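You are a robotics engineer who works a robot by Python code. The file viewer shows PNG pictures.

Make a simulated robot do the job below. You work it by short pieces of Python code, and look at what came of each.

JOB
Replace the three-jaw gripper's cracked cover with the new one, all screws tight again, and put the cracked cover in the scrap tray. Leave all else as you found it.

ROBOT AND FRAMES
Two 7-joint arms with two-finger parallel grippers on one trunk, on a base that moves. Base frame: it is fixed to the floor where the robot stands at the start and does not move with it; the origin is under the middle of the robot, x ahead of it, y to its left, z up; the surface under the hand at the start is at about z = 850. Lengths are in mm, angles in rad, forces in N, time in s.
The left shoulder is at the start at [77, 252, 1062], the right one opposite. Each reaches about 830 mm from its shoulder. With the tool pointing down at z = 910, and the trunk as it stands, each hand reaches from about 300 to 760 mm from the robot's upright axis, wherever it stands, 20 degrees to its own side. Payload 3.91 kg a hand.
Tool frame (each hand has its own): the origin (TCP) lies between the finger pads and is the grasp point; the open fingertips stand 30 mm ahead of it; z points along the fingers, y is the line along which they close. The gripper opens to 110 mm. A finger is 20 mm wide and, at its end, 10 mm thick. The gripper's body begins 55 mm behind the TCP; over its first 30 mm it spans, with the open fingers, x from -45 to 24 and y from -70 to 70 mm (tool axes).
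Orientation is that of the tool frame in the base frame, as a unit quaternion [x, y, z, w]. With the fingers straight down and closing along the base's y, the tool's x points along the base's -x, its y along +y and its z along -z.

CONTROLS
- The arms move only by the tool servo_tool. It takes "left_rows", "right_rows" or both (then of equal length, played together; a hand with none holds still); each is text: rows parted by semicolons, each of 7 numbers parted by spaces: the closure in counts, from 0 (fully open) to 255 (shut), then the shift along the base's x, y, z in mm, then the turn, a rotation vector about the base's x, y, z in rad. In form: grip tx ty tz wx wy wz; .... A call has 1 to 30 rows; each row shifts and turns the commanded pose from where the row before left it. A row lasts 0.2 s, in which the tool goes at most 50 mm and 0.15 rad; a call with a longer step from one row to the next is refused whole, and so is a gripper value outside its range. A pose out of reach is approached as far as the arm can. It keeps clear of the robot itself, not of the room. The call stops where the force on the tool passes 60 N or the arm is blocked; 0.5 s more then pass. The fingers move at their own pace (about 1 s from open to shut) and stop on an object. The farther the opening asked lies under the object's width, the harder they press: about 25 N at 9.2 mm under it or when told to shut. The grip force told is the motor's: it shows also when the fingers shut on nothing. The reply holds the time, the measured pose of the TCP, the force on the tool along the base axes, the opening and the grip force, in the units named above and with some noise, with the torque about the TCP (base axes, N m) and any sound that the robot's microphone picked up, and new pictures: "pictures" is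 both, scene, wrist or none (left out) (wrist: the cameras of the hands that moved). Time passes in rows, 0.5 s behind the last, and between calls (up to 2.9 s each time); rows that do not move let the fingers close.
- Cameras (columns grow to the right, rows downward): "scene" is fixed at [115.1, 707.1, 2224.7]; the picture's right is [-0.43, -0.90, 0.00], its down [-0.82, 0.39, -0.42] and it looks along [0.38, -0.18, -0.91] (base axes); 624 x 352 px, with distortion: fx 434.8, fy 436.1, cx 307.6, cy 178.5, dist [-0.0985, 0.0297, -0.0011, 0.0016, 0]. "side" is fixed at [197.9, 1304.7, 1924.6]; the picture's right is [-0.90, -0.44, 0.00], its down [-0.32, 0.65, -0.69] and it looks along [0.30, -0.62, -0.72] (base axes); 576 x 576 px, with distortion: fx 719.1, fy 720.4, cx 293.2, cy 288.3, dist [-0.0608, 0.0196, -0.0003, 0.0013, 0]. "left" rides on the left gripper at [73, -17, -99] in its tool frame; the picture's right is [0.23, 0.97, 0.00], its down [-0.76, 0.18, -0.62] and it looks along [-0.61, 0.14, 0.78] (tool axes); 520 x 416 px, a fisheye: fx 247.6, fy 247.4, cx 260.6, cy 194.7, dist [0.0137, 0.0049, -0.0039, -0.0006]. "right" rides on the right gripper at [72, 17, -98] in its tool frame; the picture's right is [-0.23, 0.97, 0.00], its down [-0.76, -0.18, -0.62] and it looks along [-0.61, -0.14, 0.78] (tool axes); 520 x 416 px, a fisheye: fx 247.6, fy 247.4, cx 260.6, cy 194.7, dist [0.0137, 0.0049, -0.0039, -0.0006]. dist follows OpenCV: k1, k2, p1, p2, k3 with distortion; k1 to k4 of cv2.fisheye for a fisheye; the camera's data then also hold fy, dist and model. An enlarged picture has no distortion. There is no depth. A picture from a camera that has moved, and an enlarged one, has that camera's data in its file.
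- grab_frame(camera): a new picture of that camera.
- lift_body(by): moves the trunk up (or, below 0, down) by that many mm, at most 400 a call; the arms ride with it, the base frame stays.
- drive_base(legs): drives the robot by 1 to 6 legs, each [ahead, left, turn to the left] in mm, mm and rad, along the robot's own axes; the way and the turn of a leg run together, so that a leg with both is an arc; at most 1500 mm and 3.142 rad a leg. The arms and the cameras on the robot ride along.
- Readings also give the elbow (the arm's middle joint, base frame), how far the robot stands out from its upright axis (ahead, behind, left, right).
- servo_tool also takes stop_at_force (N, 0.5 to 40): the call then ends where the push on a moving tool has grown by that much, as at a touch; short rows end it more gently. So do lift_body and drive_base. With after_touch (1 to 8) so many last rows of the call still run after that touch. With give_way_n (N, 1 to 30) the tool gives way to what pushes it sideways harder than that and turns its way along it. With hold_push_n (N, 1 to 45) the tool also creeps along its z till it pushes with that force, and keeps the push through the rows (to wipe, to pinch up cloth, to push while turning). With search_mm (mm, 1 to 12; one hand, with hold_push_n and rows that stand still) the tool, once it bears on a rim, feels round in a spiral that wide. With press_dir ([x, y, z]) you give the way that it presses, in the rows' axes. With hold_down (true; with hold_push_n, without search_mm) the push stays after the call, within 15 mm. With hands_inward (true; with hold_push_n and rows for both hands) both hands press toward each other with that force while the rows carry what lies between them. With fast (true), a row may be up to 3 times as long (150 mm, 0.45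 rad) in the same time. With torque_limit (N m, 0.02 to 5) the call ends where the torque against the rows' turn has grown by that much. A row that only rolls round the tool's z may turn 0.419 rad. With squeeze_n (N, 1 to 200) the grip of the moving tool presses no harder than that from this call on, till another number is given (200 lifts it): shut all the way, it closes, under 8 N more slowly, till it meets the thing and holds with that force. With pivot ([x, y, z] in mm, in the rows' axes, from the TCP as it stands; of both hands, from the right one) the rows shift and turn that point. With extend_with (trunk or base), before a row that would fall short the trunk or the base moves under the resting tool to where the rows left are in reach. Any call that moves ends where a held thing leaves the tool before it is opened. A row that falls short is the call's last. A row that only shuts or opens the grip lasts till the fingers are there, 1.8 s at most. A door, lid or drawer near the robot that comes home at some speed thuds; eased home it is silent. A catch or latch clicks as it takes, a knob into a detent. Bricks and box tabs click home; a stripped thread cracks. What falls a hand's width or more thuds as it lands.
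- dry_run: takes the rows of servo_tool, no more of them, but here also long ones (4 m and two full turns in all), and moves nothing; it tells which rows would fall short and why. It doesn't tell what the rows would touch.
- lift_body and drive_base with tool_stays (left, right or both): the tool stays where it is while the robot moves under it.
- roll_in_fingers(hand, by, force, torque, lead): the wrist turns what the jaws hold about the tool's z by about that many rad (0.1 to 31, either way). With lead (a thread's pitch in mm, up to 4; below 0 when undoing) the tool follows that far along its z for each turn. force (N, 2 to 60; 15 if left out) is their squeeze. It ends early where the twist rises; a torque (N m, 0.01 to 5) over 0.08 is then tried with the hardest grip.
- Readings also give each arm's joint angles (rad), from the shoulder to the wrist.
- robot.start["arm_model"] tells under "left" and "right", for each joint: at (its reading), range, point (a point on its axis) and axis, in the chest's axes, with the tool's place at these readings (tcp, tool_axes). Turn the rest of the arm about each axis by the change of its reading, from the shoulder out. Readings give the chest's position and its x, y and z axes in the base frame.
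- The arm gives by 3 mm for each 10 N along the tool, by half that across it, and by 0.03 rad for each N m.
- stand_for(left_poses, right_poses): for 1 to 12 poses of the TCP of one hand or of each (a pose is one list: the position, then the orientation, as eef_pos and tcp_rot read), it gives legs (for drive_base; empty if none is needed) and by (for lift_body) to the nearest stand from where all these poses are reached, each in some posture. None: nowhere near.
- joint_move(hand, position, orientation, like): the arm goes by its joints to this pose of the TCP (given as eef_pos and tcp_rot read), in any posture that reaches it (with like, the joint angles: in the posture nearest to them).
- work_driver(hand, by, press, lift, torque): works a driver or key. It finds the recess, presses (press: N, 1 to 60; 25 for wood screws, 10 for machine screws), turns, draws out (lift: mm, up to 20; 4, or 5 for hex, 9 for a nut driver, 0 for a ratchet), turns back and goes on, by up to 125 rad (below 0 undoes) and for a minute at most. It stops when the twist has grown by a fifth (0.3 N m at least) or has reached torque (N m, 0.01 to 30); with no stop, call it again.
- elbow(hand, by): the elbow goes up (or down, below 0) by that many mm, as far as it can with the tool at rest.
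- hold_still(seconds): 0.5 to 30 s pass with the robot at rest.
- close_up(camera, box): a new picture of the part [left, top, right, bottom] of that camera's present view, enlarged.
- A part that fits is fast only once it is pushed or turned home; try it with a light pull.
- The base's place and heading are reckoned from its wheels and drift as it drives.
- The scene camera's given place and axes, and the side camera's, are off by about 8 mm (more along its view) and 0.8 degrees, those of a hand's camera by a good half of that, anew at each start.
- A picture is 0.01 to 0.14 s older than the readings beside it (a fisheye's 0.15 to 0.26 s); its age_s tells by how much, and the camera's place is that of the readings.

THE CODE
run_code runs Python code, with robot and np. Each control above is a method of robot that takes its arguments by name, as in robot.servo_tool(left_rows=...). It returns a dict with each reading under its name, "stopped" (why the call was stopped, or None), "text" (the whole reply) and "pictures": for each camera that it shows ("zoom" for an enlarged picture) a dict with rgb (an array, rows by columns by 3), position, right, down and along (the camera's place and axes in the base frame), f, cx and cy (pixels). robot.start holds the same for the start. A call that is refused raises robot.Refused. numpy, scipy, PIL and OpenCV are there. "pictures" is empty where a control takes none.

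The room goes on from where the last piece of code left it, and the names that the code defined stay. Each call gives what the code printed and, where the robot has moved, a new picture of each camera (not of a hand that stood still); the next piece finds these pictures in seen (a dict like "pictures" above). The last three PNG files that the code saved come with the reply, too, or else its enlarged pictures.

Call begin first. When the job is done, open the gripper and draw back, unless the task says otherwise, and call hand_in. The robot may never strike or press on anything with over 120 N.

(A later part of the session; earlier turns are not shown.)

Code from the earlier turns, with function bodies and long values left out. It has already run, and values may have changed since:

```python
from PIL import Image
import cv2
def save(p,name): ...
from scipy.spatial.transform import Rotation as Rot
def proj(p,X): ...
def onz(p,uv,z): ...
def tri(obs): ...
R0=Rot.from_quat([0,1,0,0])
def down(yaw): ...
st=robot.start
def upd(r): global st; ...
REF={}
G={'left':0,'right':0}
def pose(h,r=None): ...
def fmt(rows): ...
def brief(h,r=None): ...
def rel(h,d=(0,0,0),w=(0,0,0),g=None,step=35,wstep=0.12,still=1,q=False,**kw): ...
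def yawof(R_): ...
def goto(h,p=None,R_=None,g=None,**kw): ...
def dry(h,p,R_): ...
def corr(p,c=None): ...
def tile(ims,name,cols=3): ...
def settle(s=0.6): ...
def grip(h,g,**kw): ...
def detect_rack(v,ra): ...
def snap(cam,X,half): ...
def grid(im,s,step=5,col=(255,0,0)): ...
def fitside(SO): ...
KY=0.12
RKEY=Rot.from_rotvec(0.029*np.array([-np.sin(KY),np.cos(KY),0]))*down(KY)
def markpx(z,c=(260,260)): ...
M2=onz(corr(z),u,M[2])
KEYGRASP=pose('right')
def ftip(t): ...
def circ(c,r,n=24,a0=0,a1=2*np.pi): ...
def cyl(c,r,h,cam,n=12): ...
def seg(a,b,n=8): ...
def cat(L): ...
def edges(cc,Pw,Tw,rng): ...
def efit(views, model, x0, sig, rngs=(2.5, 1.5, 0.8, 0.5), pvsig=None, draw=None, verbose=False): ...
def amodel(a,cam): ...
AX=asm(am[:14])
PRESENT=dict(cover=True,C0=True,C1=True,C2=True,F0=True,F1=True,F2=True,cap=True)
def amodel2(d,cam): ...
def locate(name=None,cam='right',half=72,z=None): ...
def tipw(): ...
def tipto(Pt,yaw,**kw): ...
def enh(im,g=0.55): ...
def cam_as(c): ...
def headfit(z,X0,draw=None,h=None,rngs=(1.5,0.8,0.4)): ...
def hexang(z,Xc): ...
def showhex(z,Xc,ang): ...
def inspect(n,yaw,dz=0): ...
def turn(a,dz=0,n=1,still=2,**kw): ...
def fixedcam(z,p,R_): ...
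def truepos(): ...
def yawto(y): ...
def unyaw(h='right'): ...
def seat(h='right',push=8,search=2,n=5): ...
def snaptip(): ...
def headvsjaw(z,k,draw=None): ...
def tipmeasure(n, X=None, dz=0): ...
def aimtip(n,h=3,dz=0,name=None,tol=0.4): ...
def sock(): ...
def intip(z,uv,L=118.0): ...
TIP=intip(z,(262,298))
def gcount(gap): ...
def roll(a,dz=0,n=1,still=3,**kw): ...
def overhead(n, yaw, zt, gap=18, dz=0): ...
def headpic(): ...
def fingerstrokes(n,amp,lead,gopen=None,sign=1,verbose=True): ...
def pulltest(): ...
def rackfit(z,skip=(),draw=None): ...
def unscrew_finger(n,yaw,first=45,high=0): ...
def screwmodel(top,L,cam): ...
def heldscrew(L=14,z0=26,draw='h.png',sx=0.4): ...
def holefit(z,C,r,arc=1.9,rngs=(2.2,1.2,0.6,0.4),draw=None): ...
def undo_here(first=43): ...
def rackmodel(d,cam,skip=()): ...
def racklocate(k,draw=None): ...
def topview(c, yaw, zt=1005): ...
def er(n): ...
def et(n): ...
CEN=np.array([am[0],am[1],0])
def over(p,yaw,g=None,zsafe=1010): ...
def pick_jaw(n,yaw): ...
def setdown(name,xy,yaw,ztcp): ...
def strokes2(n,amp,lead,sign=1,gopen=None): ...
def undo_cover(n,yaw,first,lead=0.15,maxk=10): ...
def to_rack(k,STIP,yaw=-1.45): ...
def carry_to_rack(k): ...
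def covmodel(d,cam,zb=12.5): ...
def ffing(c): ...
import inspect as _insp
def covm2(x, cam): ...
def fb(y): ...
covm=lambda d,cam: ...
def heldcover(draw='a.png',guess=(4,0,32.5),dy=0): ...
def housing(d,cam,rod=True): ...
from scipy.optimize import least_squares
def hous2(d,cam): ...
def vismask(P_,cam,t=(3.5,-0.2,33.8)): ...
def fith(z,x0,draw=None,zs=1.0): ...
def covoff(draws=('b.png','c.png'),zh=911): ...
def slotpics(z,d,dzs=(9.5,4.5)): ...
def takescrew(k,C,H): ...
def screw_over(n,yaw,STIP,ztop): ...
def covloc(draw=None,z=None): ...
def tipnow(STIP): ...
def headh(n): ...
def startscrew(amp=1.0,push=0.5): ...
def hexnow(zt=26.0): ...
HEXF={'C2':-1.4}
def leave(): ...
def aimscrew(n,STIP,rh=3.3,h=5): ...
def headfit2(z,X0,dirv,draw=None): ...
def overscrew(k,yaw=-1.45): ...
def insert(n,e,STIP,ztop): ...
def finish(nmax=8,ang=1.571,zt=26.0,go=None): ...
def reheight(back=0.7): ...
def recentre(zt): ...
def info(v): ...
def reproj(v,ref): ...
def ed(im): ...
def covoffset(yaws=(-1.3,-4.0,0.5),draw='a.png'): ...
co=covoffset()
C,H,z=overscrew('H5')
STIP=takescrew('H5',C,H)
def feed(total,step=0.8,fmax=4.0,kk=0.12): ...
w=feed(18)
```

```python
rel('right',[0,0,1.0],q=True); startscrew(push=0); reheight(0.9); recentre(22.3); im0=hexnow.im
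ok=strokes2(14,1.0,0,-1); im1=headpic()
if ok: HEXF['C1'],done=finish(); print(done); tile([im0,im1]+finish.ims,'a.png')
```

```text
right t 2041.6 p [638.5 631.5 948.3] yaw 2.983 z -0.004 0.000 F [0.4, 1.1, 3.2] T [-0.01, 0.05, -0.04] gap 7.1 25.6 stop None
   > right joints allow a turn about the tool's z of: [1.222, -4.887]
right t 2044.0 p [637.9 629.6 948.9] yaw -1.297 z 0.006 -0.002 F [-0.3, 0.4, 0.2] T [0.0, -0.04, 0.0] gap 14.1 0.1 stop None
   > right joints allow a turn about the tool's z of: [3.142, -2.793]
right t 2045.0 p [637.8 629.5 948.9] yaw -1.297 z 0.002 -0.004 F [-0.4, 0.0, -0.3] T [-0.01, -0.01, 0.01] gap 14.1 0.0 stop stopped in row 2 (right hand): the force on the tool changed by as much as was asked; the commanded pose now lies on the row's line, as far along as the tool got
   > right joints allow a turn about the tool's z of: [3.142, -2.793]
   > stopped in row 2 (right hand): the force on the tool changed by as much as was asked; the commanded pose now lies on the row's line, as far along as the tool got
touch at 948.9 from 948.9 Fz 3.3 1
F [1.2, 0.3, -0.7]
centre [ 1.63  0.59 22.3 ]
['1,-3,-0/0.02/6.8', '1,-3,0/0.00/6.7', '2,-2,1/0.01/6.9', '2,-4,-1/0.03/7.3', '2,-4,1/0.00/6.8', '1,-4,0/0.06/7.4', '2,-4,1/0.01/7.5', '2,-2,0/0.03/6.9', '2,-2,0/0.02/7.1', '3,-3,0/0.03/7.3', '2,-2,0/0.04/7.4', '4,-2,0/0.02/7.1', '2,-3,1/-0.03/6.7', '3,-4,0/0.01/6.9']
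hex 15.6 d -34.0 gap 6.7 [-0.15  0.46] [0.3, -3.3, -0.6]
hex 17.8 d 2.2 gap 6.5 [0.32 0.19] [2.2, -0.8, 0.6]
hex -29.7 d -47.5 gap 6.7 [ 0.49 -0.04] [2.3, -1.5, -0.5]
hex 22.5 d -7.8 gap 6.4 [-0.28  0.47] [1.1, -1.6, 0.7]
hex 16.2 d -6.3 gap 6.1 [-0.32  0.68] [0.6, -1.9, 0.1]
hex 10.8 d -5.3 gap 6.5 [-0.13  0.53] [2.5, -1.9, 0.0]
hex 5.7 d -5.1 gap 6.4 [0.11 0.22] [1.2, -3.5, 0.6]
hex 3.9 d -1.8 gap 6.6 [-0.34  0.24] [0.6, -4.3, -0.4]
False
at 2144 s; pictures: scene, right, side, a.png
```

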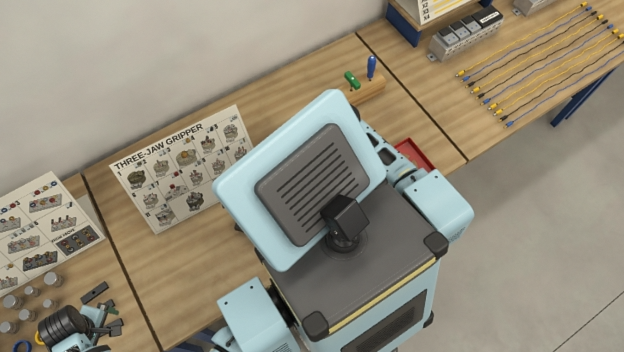

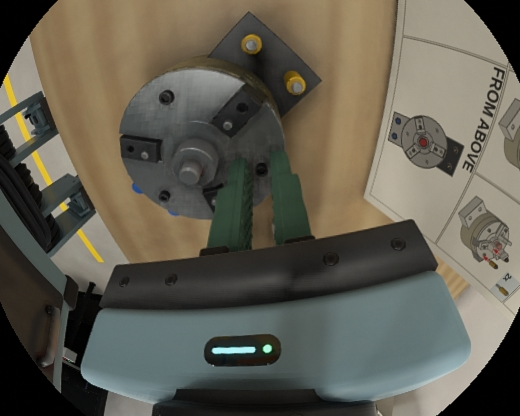

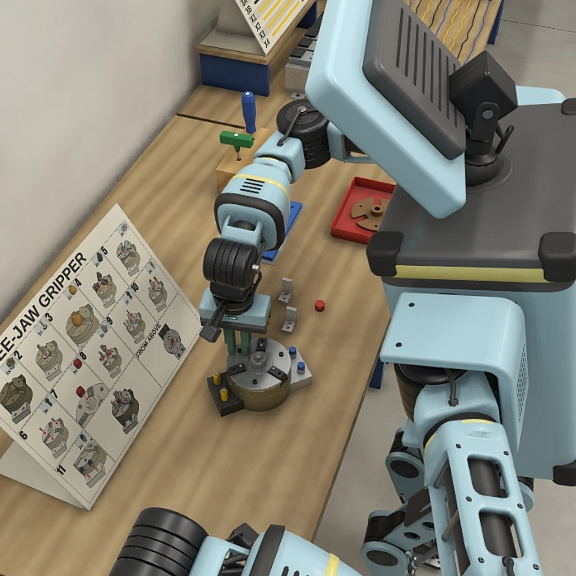

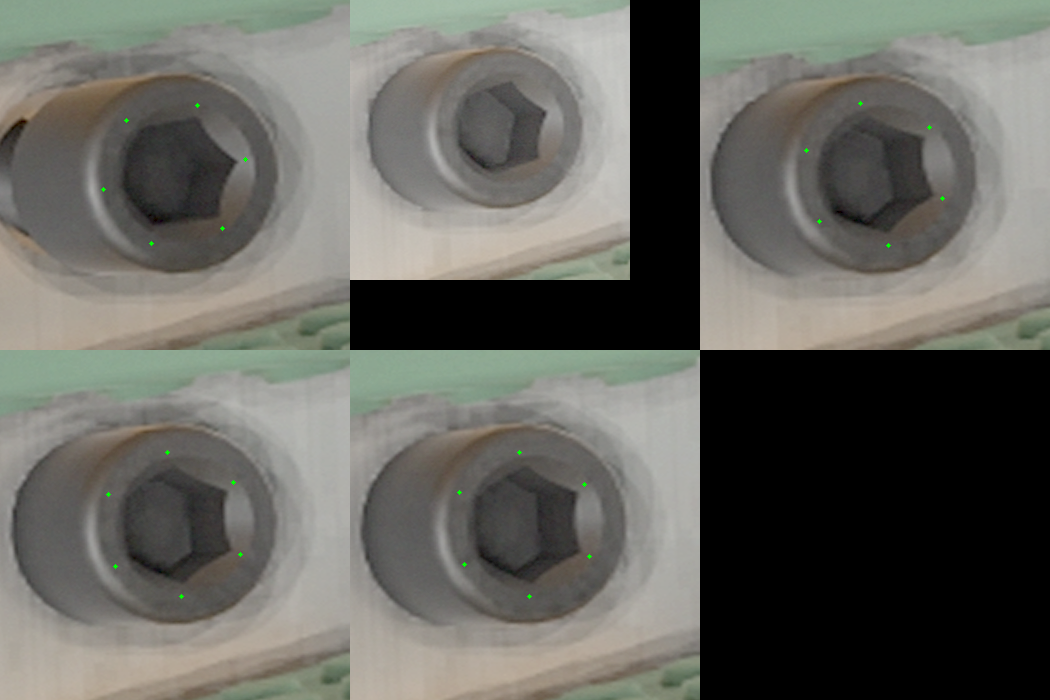

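```python
leave(); PRESENT['C1']=True
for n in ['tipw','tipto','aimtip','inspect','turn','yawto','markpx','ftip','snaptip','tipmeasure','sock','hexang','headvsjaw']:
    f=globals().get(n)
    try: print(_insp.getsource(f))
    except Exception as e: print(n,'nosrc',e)
print(TIP, RKEY.as_rotvec(), (RKEY*R0.inv()).as_rotvec(), yawof(RKEY), RKEY.apply([0,0,1]))
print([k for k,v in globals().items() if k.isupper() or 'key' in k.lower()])
```

```text
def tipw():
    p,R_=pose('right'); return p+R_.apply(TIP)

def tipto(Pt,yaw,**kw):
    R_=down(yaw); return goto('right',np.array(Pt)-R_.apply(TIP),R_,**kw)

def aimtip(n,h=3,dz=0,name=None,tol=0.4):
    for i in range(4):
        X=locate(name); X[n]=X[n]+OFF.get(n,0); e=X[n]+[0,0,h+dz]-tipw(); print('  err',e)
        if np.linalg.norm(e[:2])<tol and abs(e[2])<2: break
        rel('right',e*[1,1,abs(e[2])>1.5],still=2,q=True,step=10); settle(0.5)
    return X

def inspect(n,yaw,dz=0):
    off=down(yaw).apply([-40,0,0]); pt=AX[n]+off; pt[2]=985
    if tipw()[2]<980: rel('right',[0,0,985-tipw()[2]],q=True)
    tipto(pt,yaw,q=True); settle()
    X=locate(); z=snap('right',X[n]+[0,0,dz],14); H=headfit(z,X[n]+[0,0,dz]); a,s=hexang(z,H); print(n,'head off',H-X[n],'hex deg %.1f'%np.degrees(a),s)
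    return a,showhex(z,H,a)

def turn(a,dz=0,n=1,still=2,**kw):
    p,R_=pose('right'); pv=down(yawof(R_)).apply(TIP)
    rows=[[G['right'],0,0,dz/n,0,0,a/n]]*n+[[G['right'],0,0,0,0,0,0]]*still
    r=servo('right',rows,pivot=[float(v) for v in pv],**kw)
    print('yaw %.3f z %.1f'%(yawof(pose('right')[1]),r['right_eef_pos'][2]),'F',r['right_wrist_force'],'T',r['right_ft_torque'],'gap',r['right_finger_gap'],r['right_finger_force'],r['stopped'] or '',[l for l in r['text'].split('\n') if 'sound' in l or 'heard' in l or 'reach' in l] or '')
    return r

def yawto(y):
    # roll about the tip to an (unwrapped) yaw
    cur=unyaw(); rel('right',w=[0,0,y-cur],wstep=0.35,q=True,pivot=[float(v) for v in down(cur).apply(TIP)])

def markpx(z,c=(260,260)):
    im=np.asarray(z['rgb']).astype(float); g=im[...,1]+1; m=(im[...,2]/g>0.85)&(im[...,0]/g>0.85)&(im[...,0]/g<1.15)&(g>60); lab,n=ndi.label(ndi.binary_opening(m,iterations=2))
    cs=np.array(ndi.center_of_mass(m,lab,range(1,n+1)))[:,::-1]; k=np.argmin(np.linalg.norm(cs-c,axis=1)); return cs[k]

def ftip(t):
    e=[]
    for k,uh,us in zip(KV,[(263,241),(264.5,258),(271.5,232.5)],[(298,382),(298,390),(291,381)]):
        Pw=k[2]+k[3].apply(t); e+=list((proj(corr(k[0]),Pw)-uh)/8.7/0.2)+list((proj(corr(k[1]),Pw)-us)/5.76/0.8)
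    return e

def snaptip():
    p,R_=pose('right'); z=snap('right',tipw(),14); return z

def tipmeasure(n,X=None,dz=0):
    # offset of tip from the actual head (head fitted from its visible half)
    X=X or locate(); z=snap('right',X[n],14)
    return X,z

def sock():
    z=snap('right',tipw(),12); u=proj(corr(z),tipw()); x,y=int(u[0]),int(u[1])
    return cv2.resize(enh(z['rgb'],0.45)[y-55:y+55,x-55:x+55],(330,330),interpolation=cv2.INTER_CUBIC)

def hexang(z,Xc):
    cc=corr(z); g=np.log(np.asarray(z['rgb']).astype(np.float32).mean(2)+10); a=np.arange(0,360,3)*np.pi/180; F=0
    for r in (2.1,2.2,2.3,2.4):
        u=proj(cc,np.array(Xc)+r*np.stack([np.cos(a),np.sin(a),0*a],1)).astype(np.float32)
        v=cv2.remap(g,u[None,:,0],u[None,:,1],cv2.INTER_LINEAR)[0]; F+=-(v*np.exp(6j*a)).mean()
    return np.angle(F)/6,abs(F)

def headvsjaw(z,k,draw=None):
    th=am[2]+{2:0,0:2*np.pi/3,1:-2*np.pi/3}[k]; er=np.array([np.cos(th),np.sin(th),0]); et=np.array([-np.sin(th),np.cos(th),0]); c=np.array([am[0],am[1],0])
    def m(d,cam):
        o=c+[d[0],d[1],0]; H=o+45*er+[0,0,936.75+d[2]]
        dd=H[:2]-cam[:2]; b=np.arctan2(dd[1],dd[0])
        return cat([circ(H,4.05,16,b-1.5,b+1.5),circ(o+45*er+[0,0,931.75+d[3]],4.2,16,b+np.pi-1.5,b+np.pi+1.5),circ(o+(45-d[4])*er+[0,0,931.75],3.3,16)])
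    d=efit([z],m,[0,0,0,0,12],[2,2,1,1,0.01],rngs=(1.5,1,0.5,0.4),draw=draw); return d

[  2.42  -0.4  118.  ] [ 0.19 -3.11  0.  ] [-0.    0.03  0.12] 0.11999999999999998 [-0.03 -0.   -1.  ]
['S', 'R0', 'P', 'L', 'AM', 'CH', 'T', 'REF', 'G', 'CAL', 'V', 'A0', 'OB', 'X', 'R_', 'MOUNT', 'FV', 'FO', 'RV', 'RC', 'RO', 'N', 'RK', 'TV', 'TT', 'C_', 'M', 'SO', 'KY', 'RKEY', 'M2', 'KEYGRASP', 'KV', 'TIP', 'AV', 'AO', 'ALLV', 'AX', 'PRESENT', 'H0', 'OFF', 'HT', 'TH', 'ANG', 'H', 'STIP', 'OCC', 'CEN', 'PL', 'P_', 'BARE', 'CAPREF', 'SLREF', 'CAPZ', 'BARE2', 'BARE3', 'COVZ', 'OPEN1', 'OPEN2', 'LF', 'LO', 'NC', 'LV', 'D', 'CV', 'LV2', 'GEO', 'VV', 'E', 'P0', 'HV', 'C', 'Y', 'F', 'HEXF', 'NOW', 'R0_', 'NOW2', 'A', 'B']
at 2146 s; pictures: scene, right, side
```

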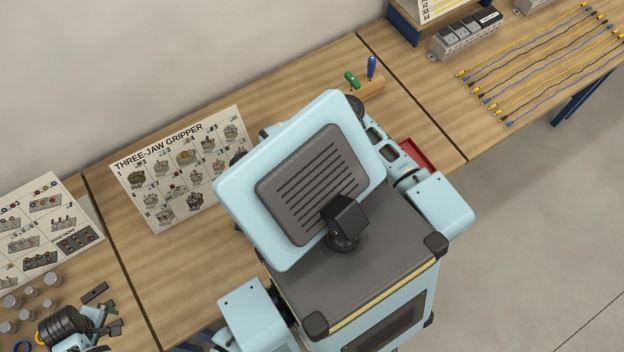

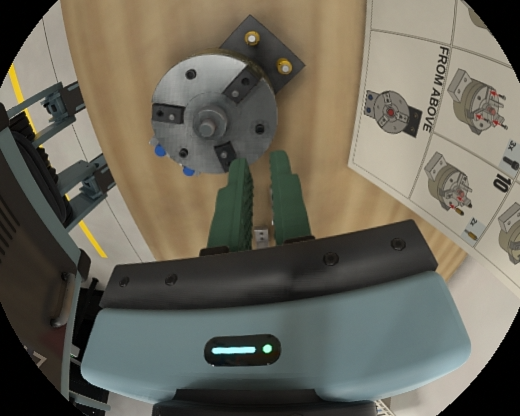

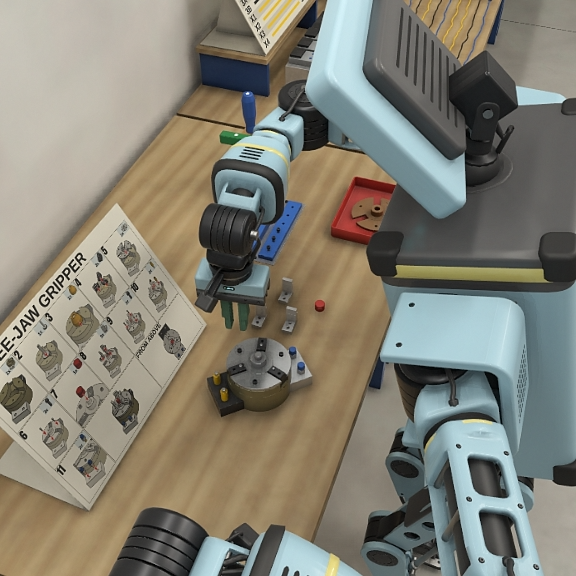

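```python
print(KEYGRASP, M2, KY)
over([700,400,1100],-0.6,g=150,zsafe=1040); 
KM=np.array([913,142.3,984.3]); KG=np.array([912.7,142.3,973.]) 
goto('right',KG-RKEY.apply([0,0,130]),RKEY,q=True); goto('right',KG-RKEY.apply([0,0,55]),RKEY,q=True,stop_at_force=5); settle(0.6); brief('right')
z=snap('right',KM,45); uv=markpx(z); Mk=onz(corr(z),uv,984.3); print(uv,Mk); save(z,'a.png')
zs=snap('side',[915,120,960],80); tile([reproj(REF['side_tool'],zs),zs],'b.png')
```

```text
(array([914. , 140.6, 973.2]), Rotation.from_matrix(array([[-0.99, -0.12, -0.03],
                            [-0.12,  0.99, -0.  ],
                            [ 0.03,  0.  , -1.  ]]))) [913.75 140.95 984.3 ] 0.12
right t 2156.0 p [ 914.4  142.  1028. ] yaw 0.118 z -0.020 -0.003 F [0.2, -0.4, -0.4] T [0.03, 0.0, -0.02] gap 45.5 0.1 stop None
[230.58 284.89] [913.78 138.98 984.3 ]
at 2156 s; pictures: scene, right, side, a.png, b.png
```

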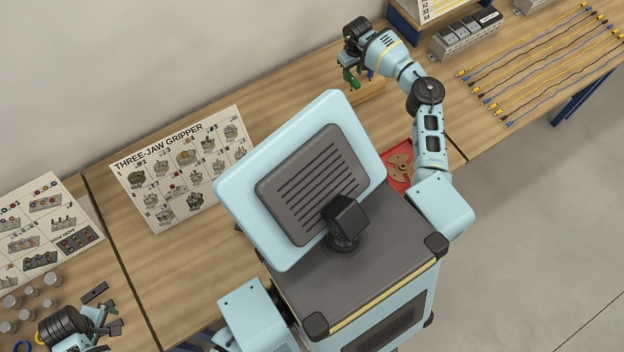

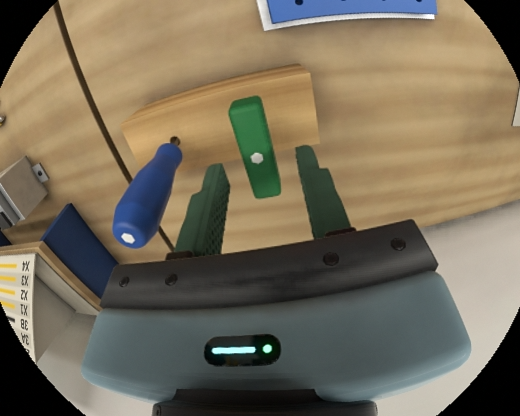

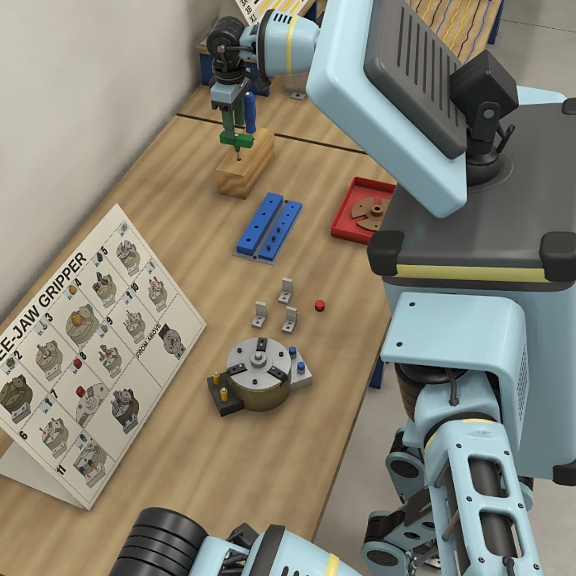

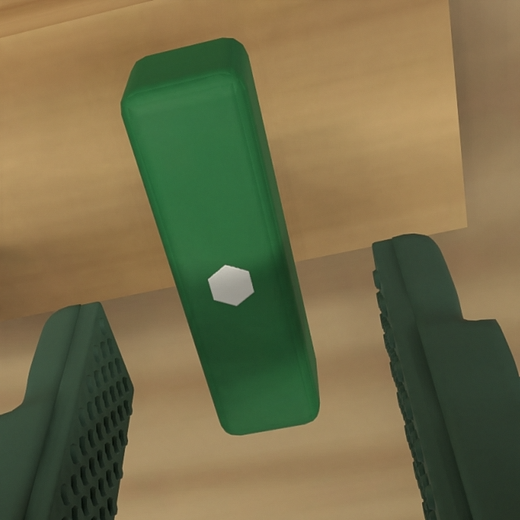

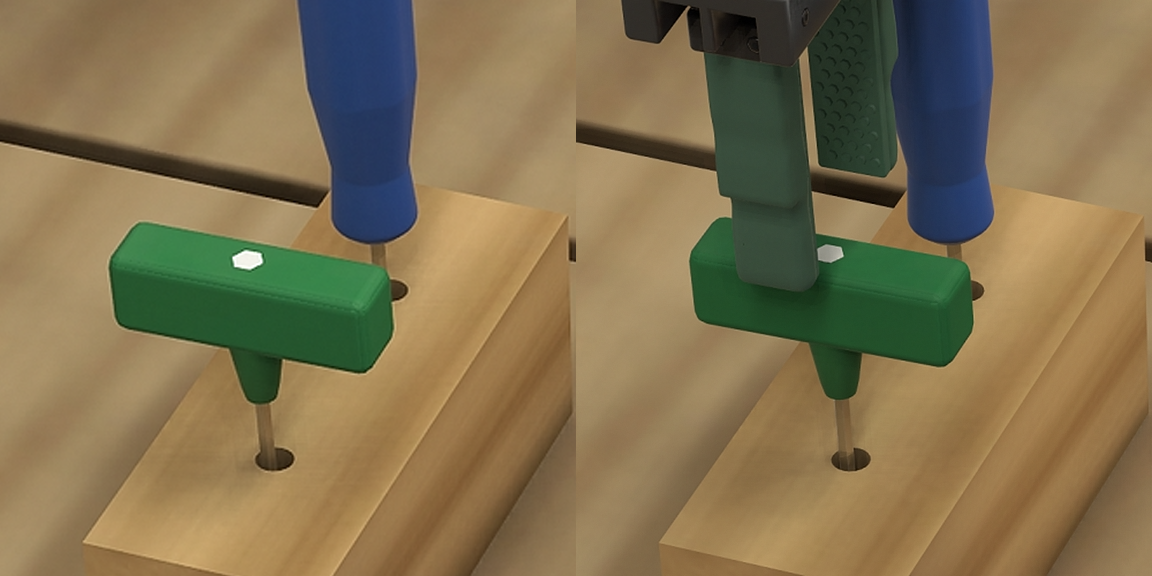

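```python
KG=np.array([913.5,139.6,973.0]); RK2=Rot.from_rotvec([0,0.024,0])*down(0.12)
print(RK2.apply([0,0,1]))
goto('right',KG-RK2.apply([0,0,40]),RK2,q=True,g=gcount(36)); r=goto('right',KG,RK2,step=6,stop_at_force=5,q=True); assert not r['stopped']
grip('right',255); settle(0.5); brief('right'); KEYGRASP2=pose('right')
r=rel('right',RK2.apply([0,0,-80]),step=6,stop_at_force=8,q=True); assert not r['stopped']
rel('right',[0,0,50],q=True); goto('right',[760,380,1103],-0.6,q=True); settle(0.6); brief('right')
TIP=np.array([1.0,-0.5,118.]); z=snap('right',tipw(),14); zs=snap('side',tipw(),20); print(proj(corr(z),tipw()),proj(corr(zs),tipw())); tile([enh(z['rgb'],0.7),enh(zs['rgb'],0.8)],'a.png')
```

```text
[-0.02 -0.   -1.  ]
right t 2158.9 p [ 915.1  139.6 1006.7] yaw 0.120 z -0.030 -0.002 F [0.0, -0.6, 0.0] T [-0.01, 0.04, 0.02] gap 21.0 24.7 stop None
right t 2166.0 p [ 760.8  381.5 1101.4] yaw -0.599 z -0.004 0.001 F [0.5, -0.2, -0.5] T [0.0, -0.04, -0.02] gap 21.0 24.6 stop None
[251.97 263.88] [285.95 290.41]
at 2166 s; pictures: scene, right, side, a.png
```

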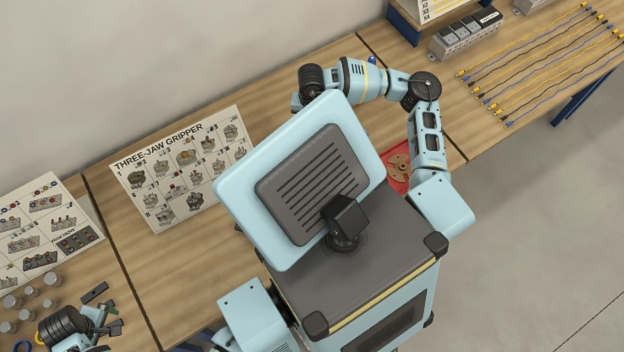

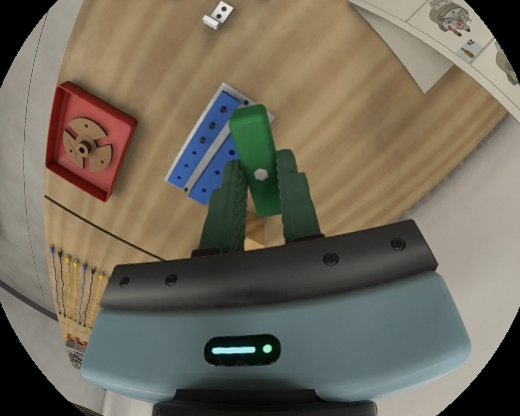

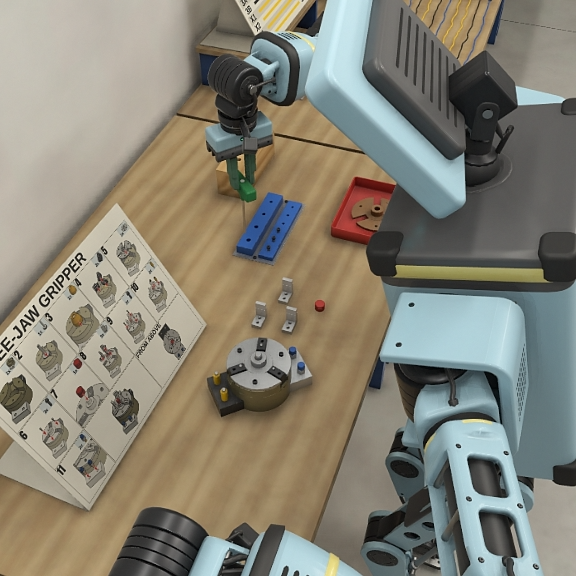

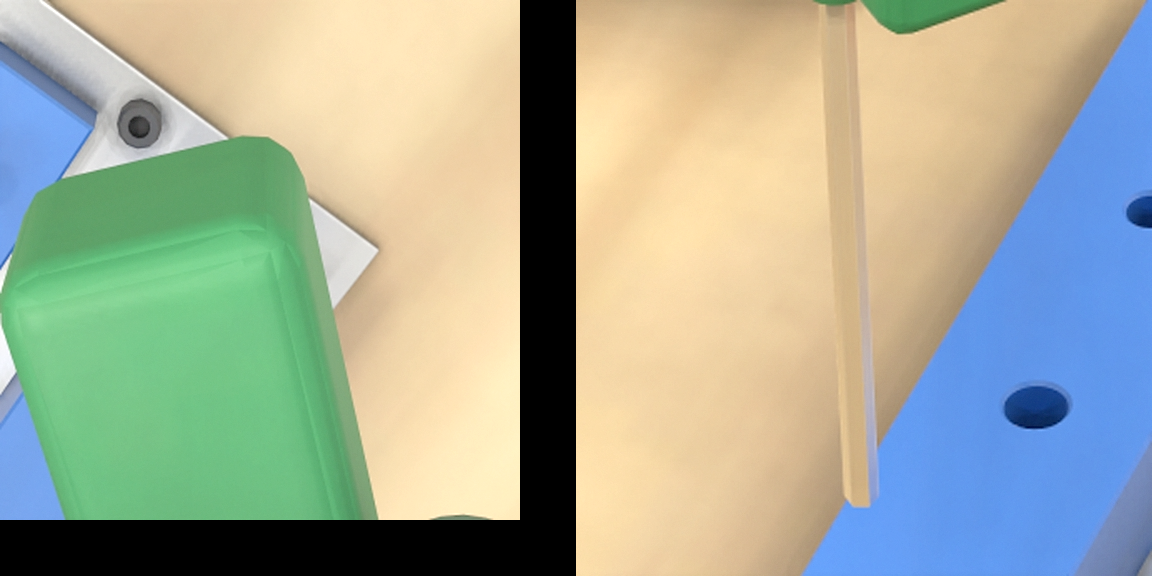

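```python
print(st['right_joint angles'],st['right_elbow'],st['chest position'])
dry('right',KEYGRASP2[0]+RK2.apply([0,0,-95]),RK2)
dry('right',KEYGRASP2[0],RK2)
dry('right',KG,RK2)
dry('right',KG,Rot.from_rotvec([0,0.024,0])*down(0.05))
print([ (j['range']) for j in robot.start['arm_model']['right']['joints']] if 'joints' in robot.start['arm_model']['right'] else robot.start['arm_model']['right'])
```

```text
[1.909, 0.689, -1.431, 1.768, -1.491, 1.731, -1.342] [623.3, 110.5, 1240.7] [281.3, 512.5, 1226.0]
right hand would fall short: row 1 (row 1: joint 7 at its end (1 is at the shoulder); short by 4.0 mm and 0.017 rad; another posture of the arm reaches the last pose; with extend_with the robot looks for a place from which the rows are in reach)
every row is in reach
every row is in reach
every row is in reach
{'at': [2.26771, 0.39497, -1.15698, 1.70519, -1.36956, 2.00992, -1.76016], 'range': [[-1.15192, 2.96706], [-0.40143, 2.56563], [-2.56563, 2.56563], [0.03491, 2.51327], [-2.86234, 2.86234], [-2.00713, 2.00713], [-3.00197, 3.00197]], 'point': [[20.0, -182.0, 0.0], [20.0, -252.0, 0.0], [90.7, -290.4, 59.2], [255.9, -354.7, 213.2], [268.8, -275.3, 277.2], [251.5, -89.6, 371.3], [280.9, -89.6, 324.8]], 'axis': [[0.0, -1.0, 0.0], [0.6419, 0.0, -0.7668], [0.7078, -0.3847, 0.5925], [-0.7063, -0.3712, 0.6027], [-0.083, 0.889, 0.4503], [-0.83, 0.1884, -0.525], [0.5345, -0.0003, -0.8452]], 'slides': [False, False, False, False, False, False, False], 'tcp': [353.1, -89.7, 210.7], 'tool_axes': [[-0.8452, 0.0001, -0.5345], [0.0002, 1.0, -0.0002], [0.5345, -0.0003, -0.8452]]}
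at 2166 s; pictures: scene, side
```

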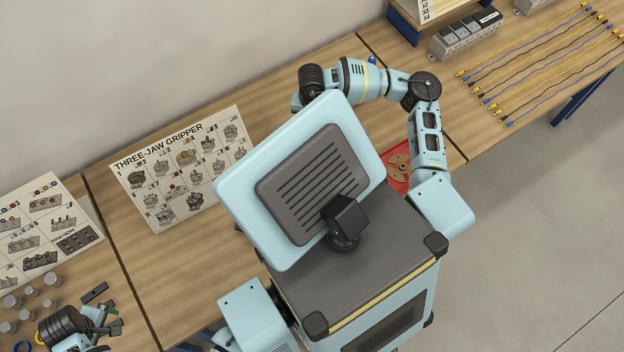

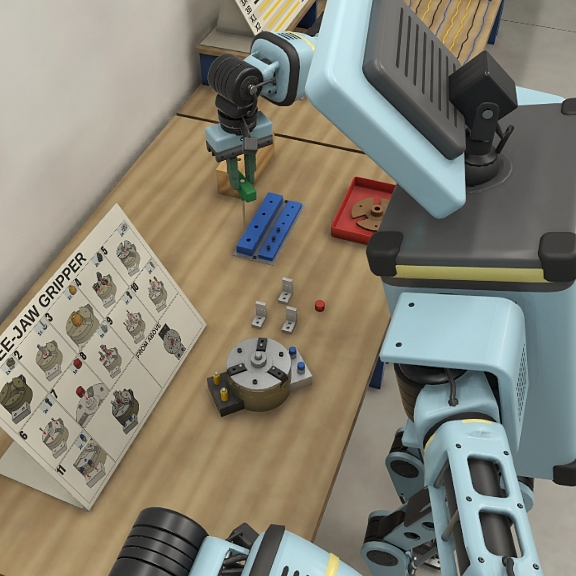

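```python
def servo(h,rows,**kw):
    r=upd(robot.servo_tool(**{h+'_rows':fmt(rows)},**kw)); G[h]=int(rows[-1][0])
    for l in r['text'].split('\n'):
        if ('short' in l or 'heard' in l or 'reach' in l) : print('  !!',l)
    return r
RK3=Rot.from_rotvec([0,0.024,0])*down(-0.02)
HOLE=np.array([910,141,919.2]); TIPX=np.array([0,0,151.7])
# where the tip crossed the holder top on the way out
pg,Rg=KEYGRASP2; cross=pg+Rg.apply([0,0,1])*(pg[2]-919.2); print('cross',cross)
P1=cross+[0,0,14]-RK3.apply(TIPX); print(P1)
goto('right',P1+[-30,30,18],RK3,step=12,wstep=0.05,q=True); goto('right',P1,RK3,step=6,q=True,stop_at_force=3); settle(0.6); brief('right')
zs=snap('side',HOLE+[0,0,8],25); p,R_=pose('right'); print(proj(corr(zs),p+R_.apply(TIPX)),proj(corr(zs),HOLE)); zc=snap('scene',HOLE+[0,0,8],30); tile([enh(zs['rgb'],0.8),zc],'a.png')
```

```text
cross [912.48 139.44 919.24]
[ 916.12  139.44 1084.9 ]
right t 2173.8 p [ 916.8  139.6 1084.5] yaw -0.024 z -0.024 -0.002 F [-0.3, -0.1, -0.7] T [0.0, 0.04, 0.01] gap 21.0 24.9 stop None
[274.58 244.9 ] [292.9  331.24]
at 2174 s; pictures: scene, right, side, a.png
```

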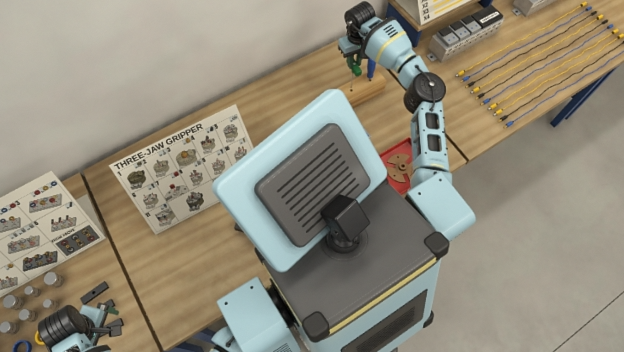

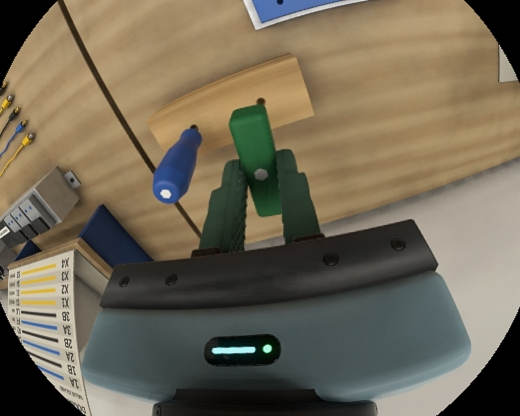

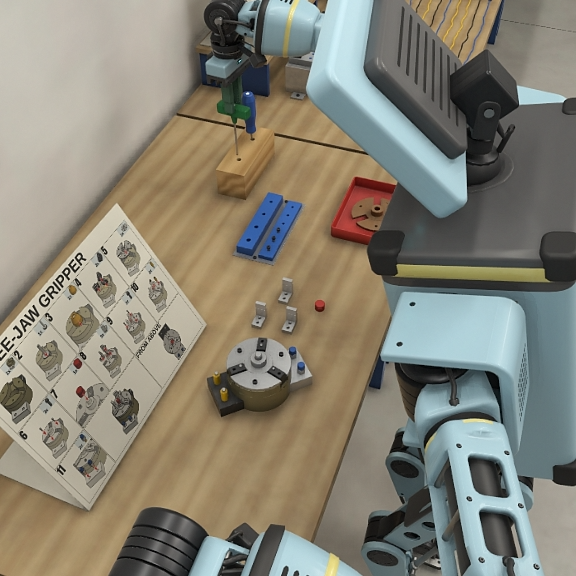

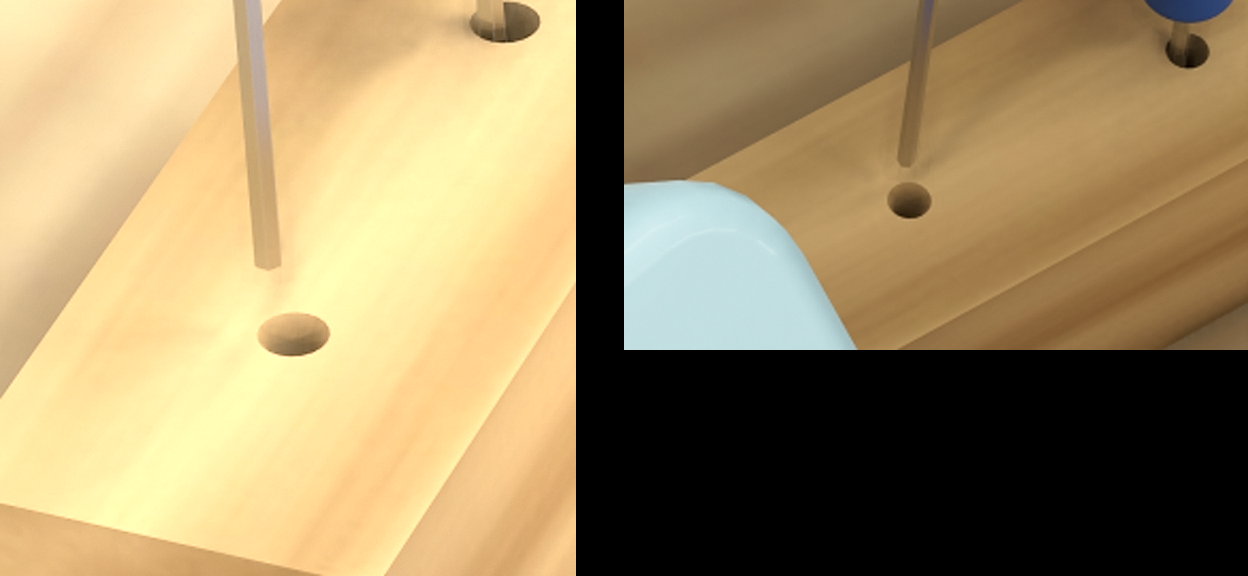

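```python
Tp,_=tri([(corr(zs),(268,264)),(corr(zc),(282,163))]); Hp,_2=tri([(corr(zs),(294,334)),(corr(zc),(285,200))]); e=Hp-Tp; print(Tp,Hp,e,_,_2)
assert np.hypot(*e[:2])<6
rel('right',[e[0]+0.3,e[1],0],q=True,still=2,step=3)
r=rel('right',RK3.apply([0,0,82]),step=3,stop_at_force=2.5,still=0); settle(0.5); brief('right')
save(snap('side',[915,120,960],80),'a.png')
```

```text
[906.93 153.47 941.37] [903.86 152.92 929.51] [ -3.07  -0.55 -11.86] [1.08, 1.08] [1.33, 1.33]
right t 2180.7 p [ 911.3  140.  1007.6] yaw -0.020 z -0.022 0.002 F [0.9, -0.2, 1.3] T [-0.01, -0.11, -0.01] gap 21.0 24.9 stop stopped in row 28 (right hand): the force on the tool changed by as much as was asked; the commanded pose now lies on the row's line, as far along as the tool got
   > right joints allow a turn about the tool's z of: [5.76, 0.0]
   > stopped in row 28 (right hand): the force on the tool changed by as much as was asked; the commanded pose now lies on the row's line, as far along as the tool got
right t 2181.2 p [ 911.3  140.  1007.6] yaw -0.020 z -0.022 0.002 F [0.4, 1.4, 0.1] T [0.06, -0.06, 0.04] gap 21.0 25.0 stop None
at 2181 s; pictures: scene, right, side, a.png
```

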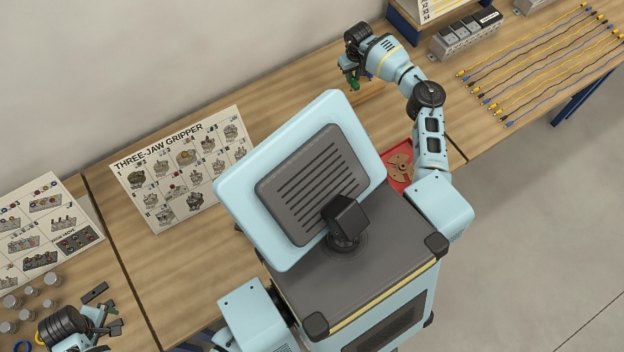

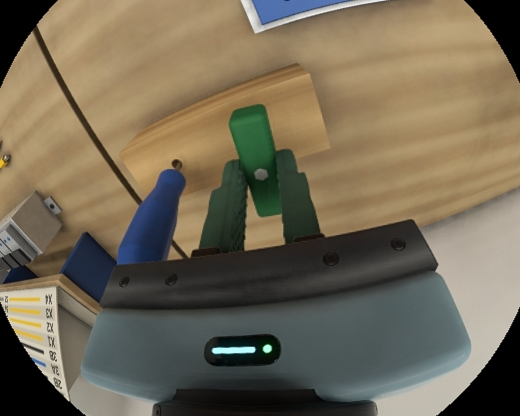

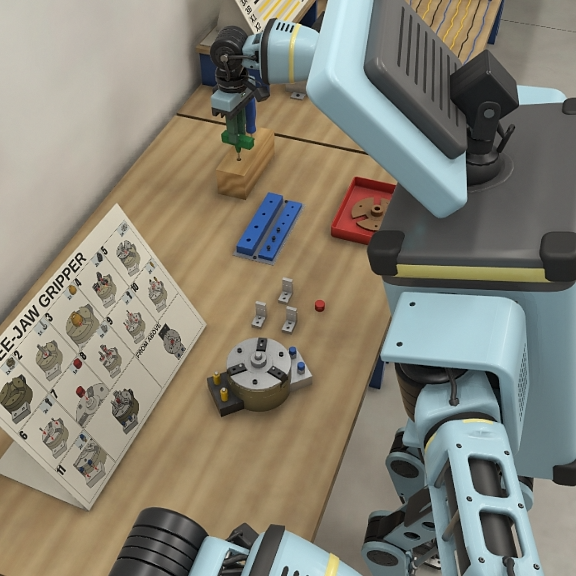

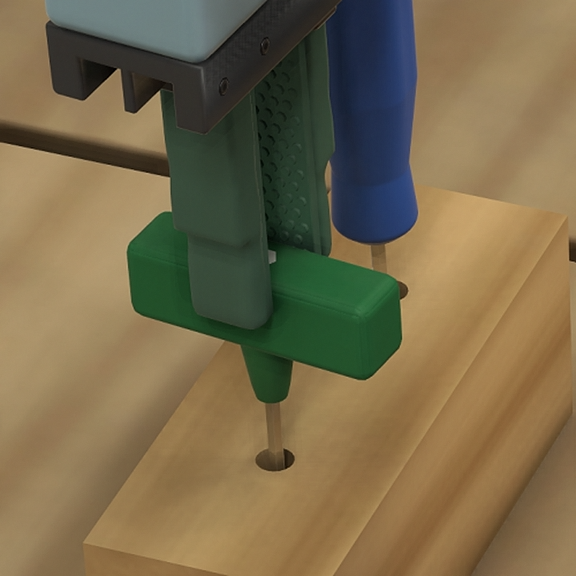

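```python
p,R_=pose('right'); dry('right',p+R_.apply([0,0,34]),R_); print(st['right_joint angles'])
rel('right',w=[0,0,-0.06],q=True); p,R_=pose('right'); dry('right',p+R_.apply([0,0,34]),R_)
grip('right',gcount(28)); settle(0.5)
r=rel('right',R_.apply([0,0,34.3]),step=4,stop_at_force=5); settle(0.5); brief('right')
z=snap('right',KM,35); uv=markpx(z); Mk=onz(corr(z),uv,984.3); p,R_=pose('right'); print('mark in tool',R_.inv().apply(Mk-p)); save(z,'a.png')
```

```text
every row is in reach
[1.758, 0.761, -1.457, 0.915, -1.648, 1.587, -2.855]
every row is in reach
right t 2185.4 p [910.1 138.6 974. ] yaw -0.076 z -0.024 0.003 F [-0.6, 1.3, -0.6] T [0.01, 0.0, -0.04] gap 28.0 0.0 stop None
   > right joints allow a turn about the tool's z of: [5.76, -0.175]
right t 2185.9 p [910.2 138.7 974.2] yaw -0.076 z -0.024 0.003 F [-0.4, 0.1, 0.9] T [0.0, 0.01, -0.01] gap 28.0 0.0 stop None
mark in tool [ -7.16  -1.93 -10.28]
at 2186 s; pictures: scene, right, side, a.png
```

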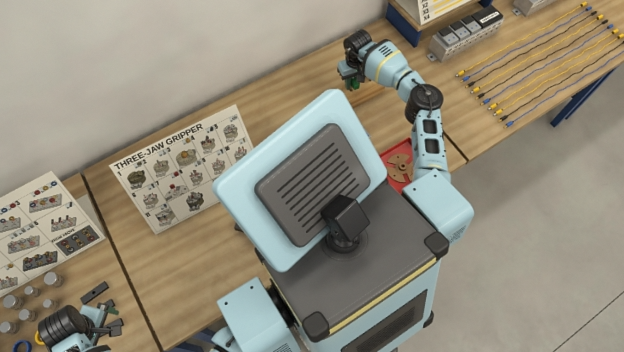

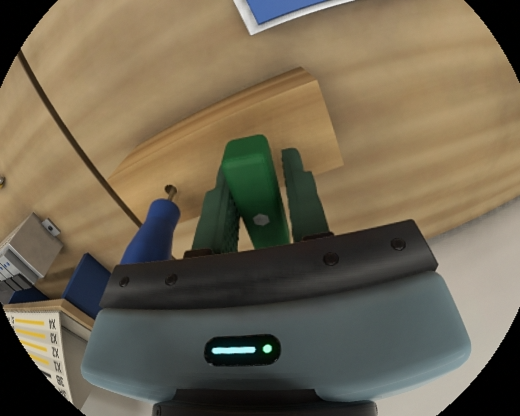

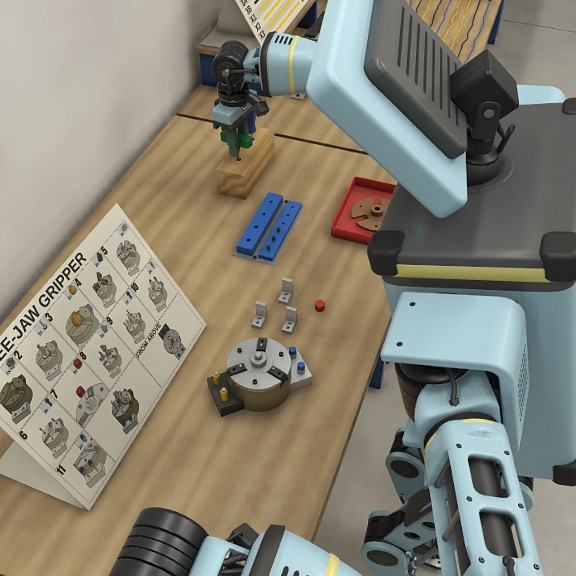

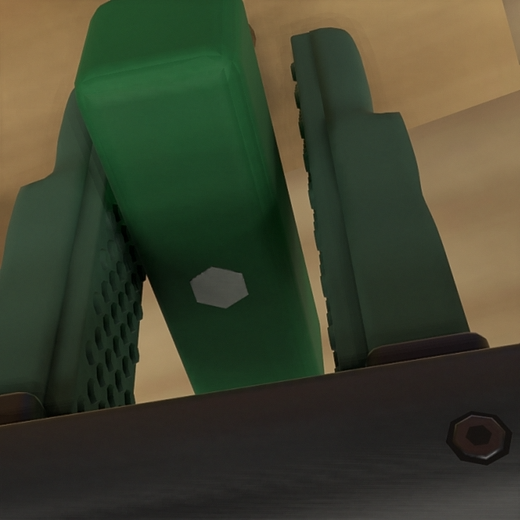

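```python
RK4=Rot.from_rotvec([0,0.066,0])*down(-0.10); ax=RK4.apply([0,0,1]); print(Mk,ax)
tg=Mk+11.3*ax; tg[1]=pose('right')[0][1]-0.8
dry('right',tg,RK4); goto('right',tg,RK4,g=gcount(31),step=3,wstep=0.02,stop_at_force=4,q=True); settle(0.5)
z=snap('right',KM,35); uv=markpx(z); Mk=onz(corr(z),uv,984.3); p,R_=pose('right'); t_=R_.inv().apply(Mk-p); print('mark in tool',t_)
rel('right',R_.apply([t_[0],0,0]),q=True,still=2)
grip('right',255); settle(0.5); brief('right'); KEYGRASP2=pose('right')
z=snap('right',KM,35); uv=markpx(z); Mk=onz(corr(z),uv,984.3); p,R_=pose('right'); MARKT=R_.inv().apply(Mk-p); print('mark in tool',MARKT)
r=rel('right',-76*ax,step=6,stop_at_force=8,q=True); assert not r['stopped']
rel('right',[0,0,30],q=True); goto('right',[760,380,1085],-0.45,q=True); settle(0.6); brief('right')
TV2=[]
for yw in (-0.45,-0.45-np.pi/2,-0.45-np.pi):
    yawto(yw); settle(0.5); zs=snap('side',tipw(),12); TV2.append((zs,pose('right'))); print(proj(corr(zs),tipw()))
tile([enh(v[0]['rgb'],0.9) for v in TV2],'a.png')
```

```text
[917.44 136.2  984.3 ] [-0.07  0.   -1.  ]
every row is in reach
mark in tool [  1.49  -1.97 -12.91]
right t 2189.4 p [915.1 138.1 972.6] yaw -0.100 z -0.068 -0.001 F [0.3, 0.1, 0.9] T [0.03, -0.02, 0.03] gap 21.9 25.0 stop None
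mark in tool [ -0.6   -0.67 -11.76]
right t 2196.7 p [ 757.6  380.1 1083. ] yaw -0.456 z 0.003 -0.003 F [-0.2, 0.0, -0.7] T [0.02, 0.02, 0.02] gap 21.8 25.3 stop None
[283.78 286.12]
[283.21 286.9 ]
[287.6  287.36]
at 2202 s; pictures: scene, right, side, a.png
```

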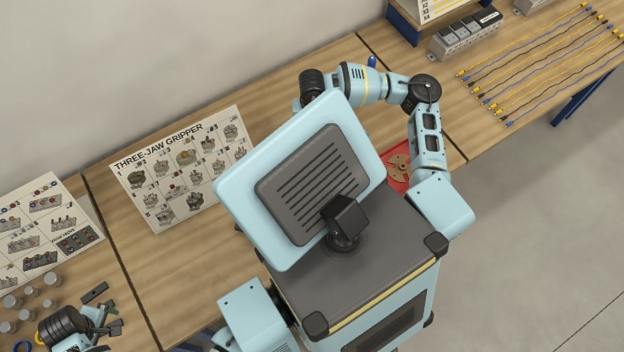

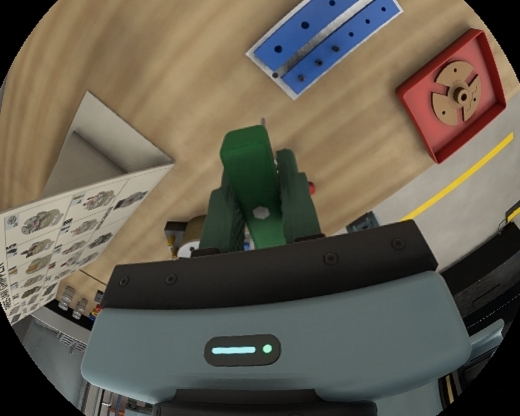

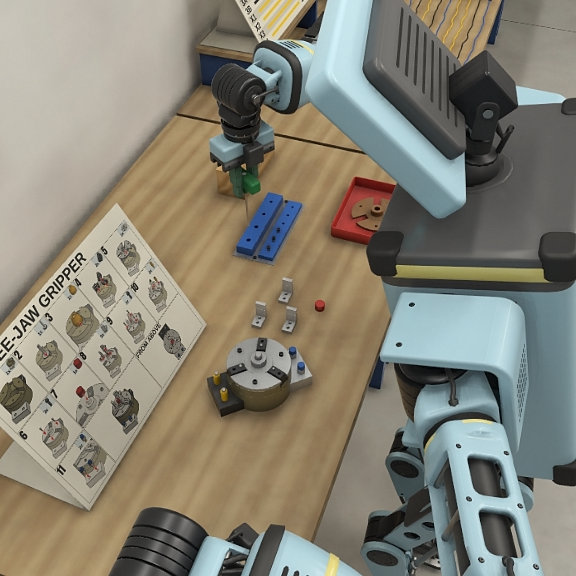

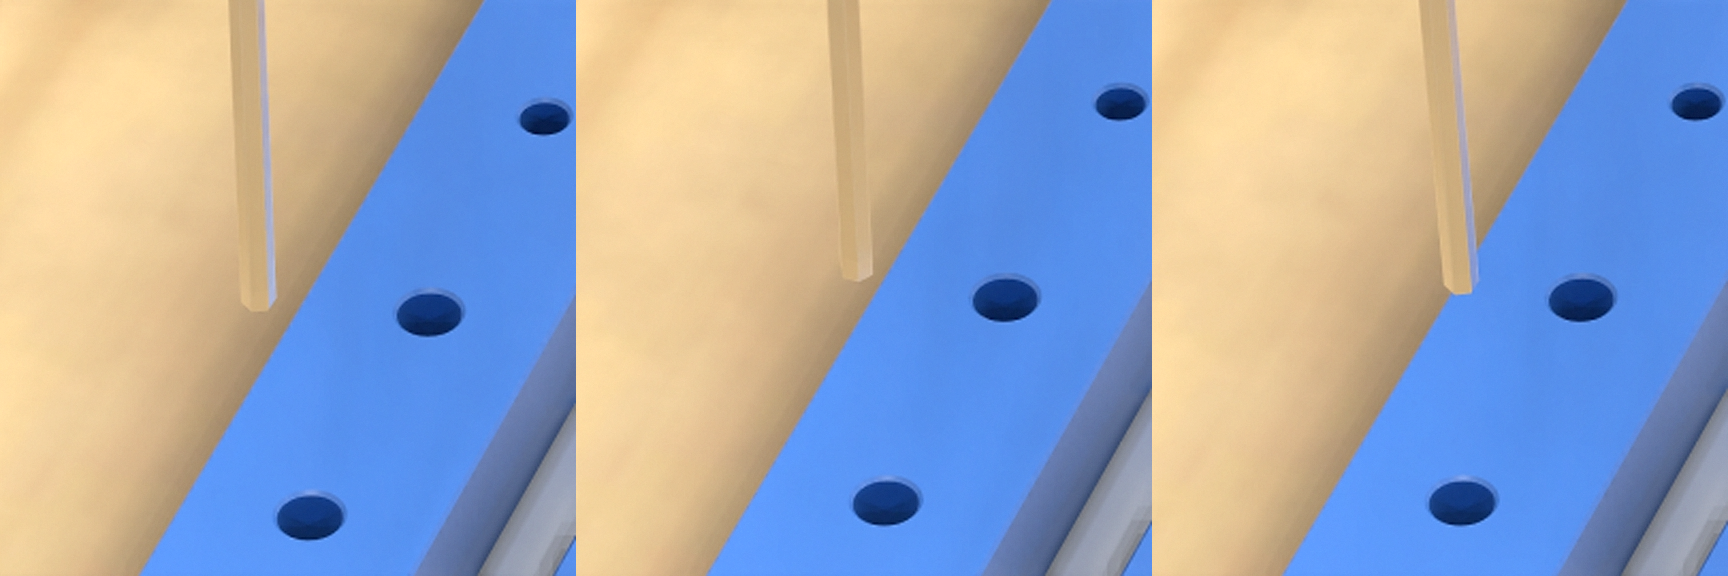

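```python
obs=[(258,302),(280,273),(308,285)]
def ft(y):
    return np.concatenate([(proj(corr(v[0]),v[1][0]+v[1][1].apply([y[0],y[1],118]))+y[2:4]-np.array(u))/7.4 for v,u in zip(TV2,obs)])
so=least_squares(ft,[0,0,0,0]); print(so.x,so.fun)
TIP=np.array([so.x[0],so.x[1],118.]); yawto(-1.3); settle(0.5)
z=snap('right',tipw(),10); u=proj(corr(z),tipw()); im=enh(z['rgb'],0.7).copy(); cv2.circle(im,(int(u[0]),int(u[1])),3,(255,0,0),-1); save(im,'a.png'); print(u,z['f']/230)
```

```text
[-0.07  2.59 -0.42  5.16] [ 0.15 -0.68 -0.62  0.42  0.46  0.26]
[275.24 274.07] 8.433913043478261
at 2204 s; pictures: scene, right, side, a.png
```

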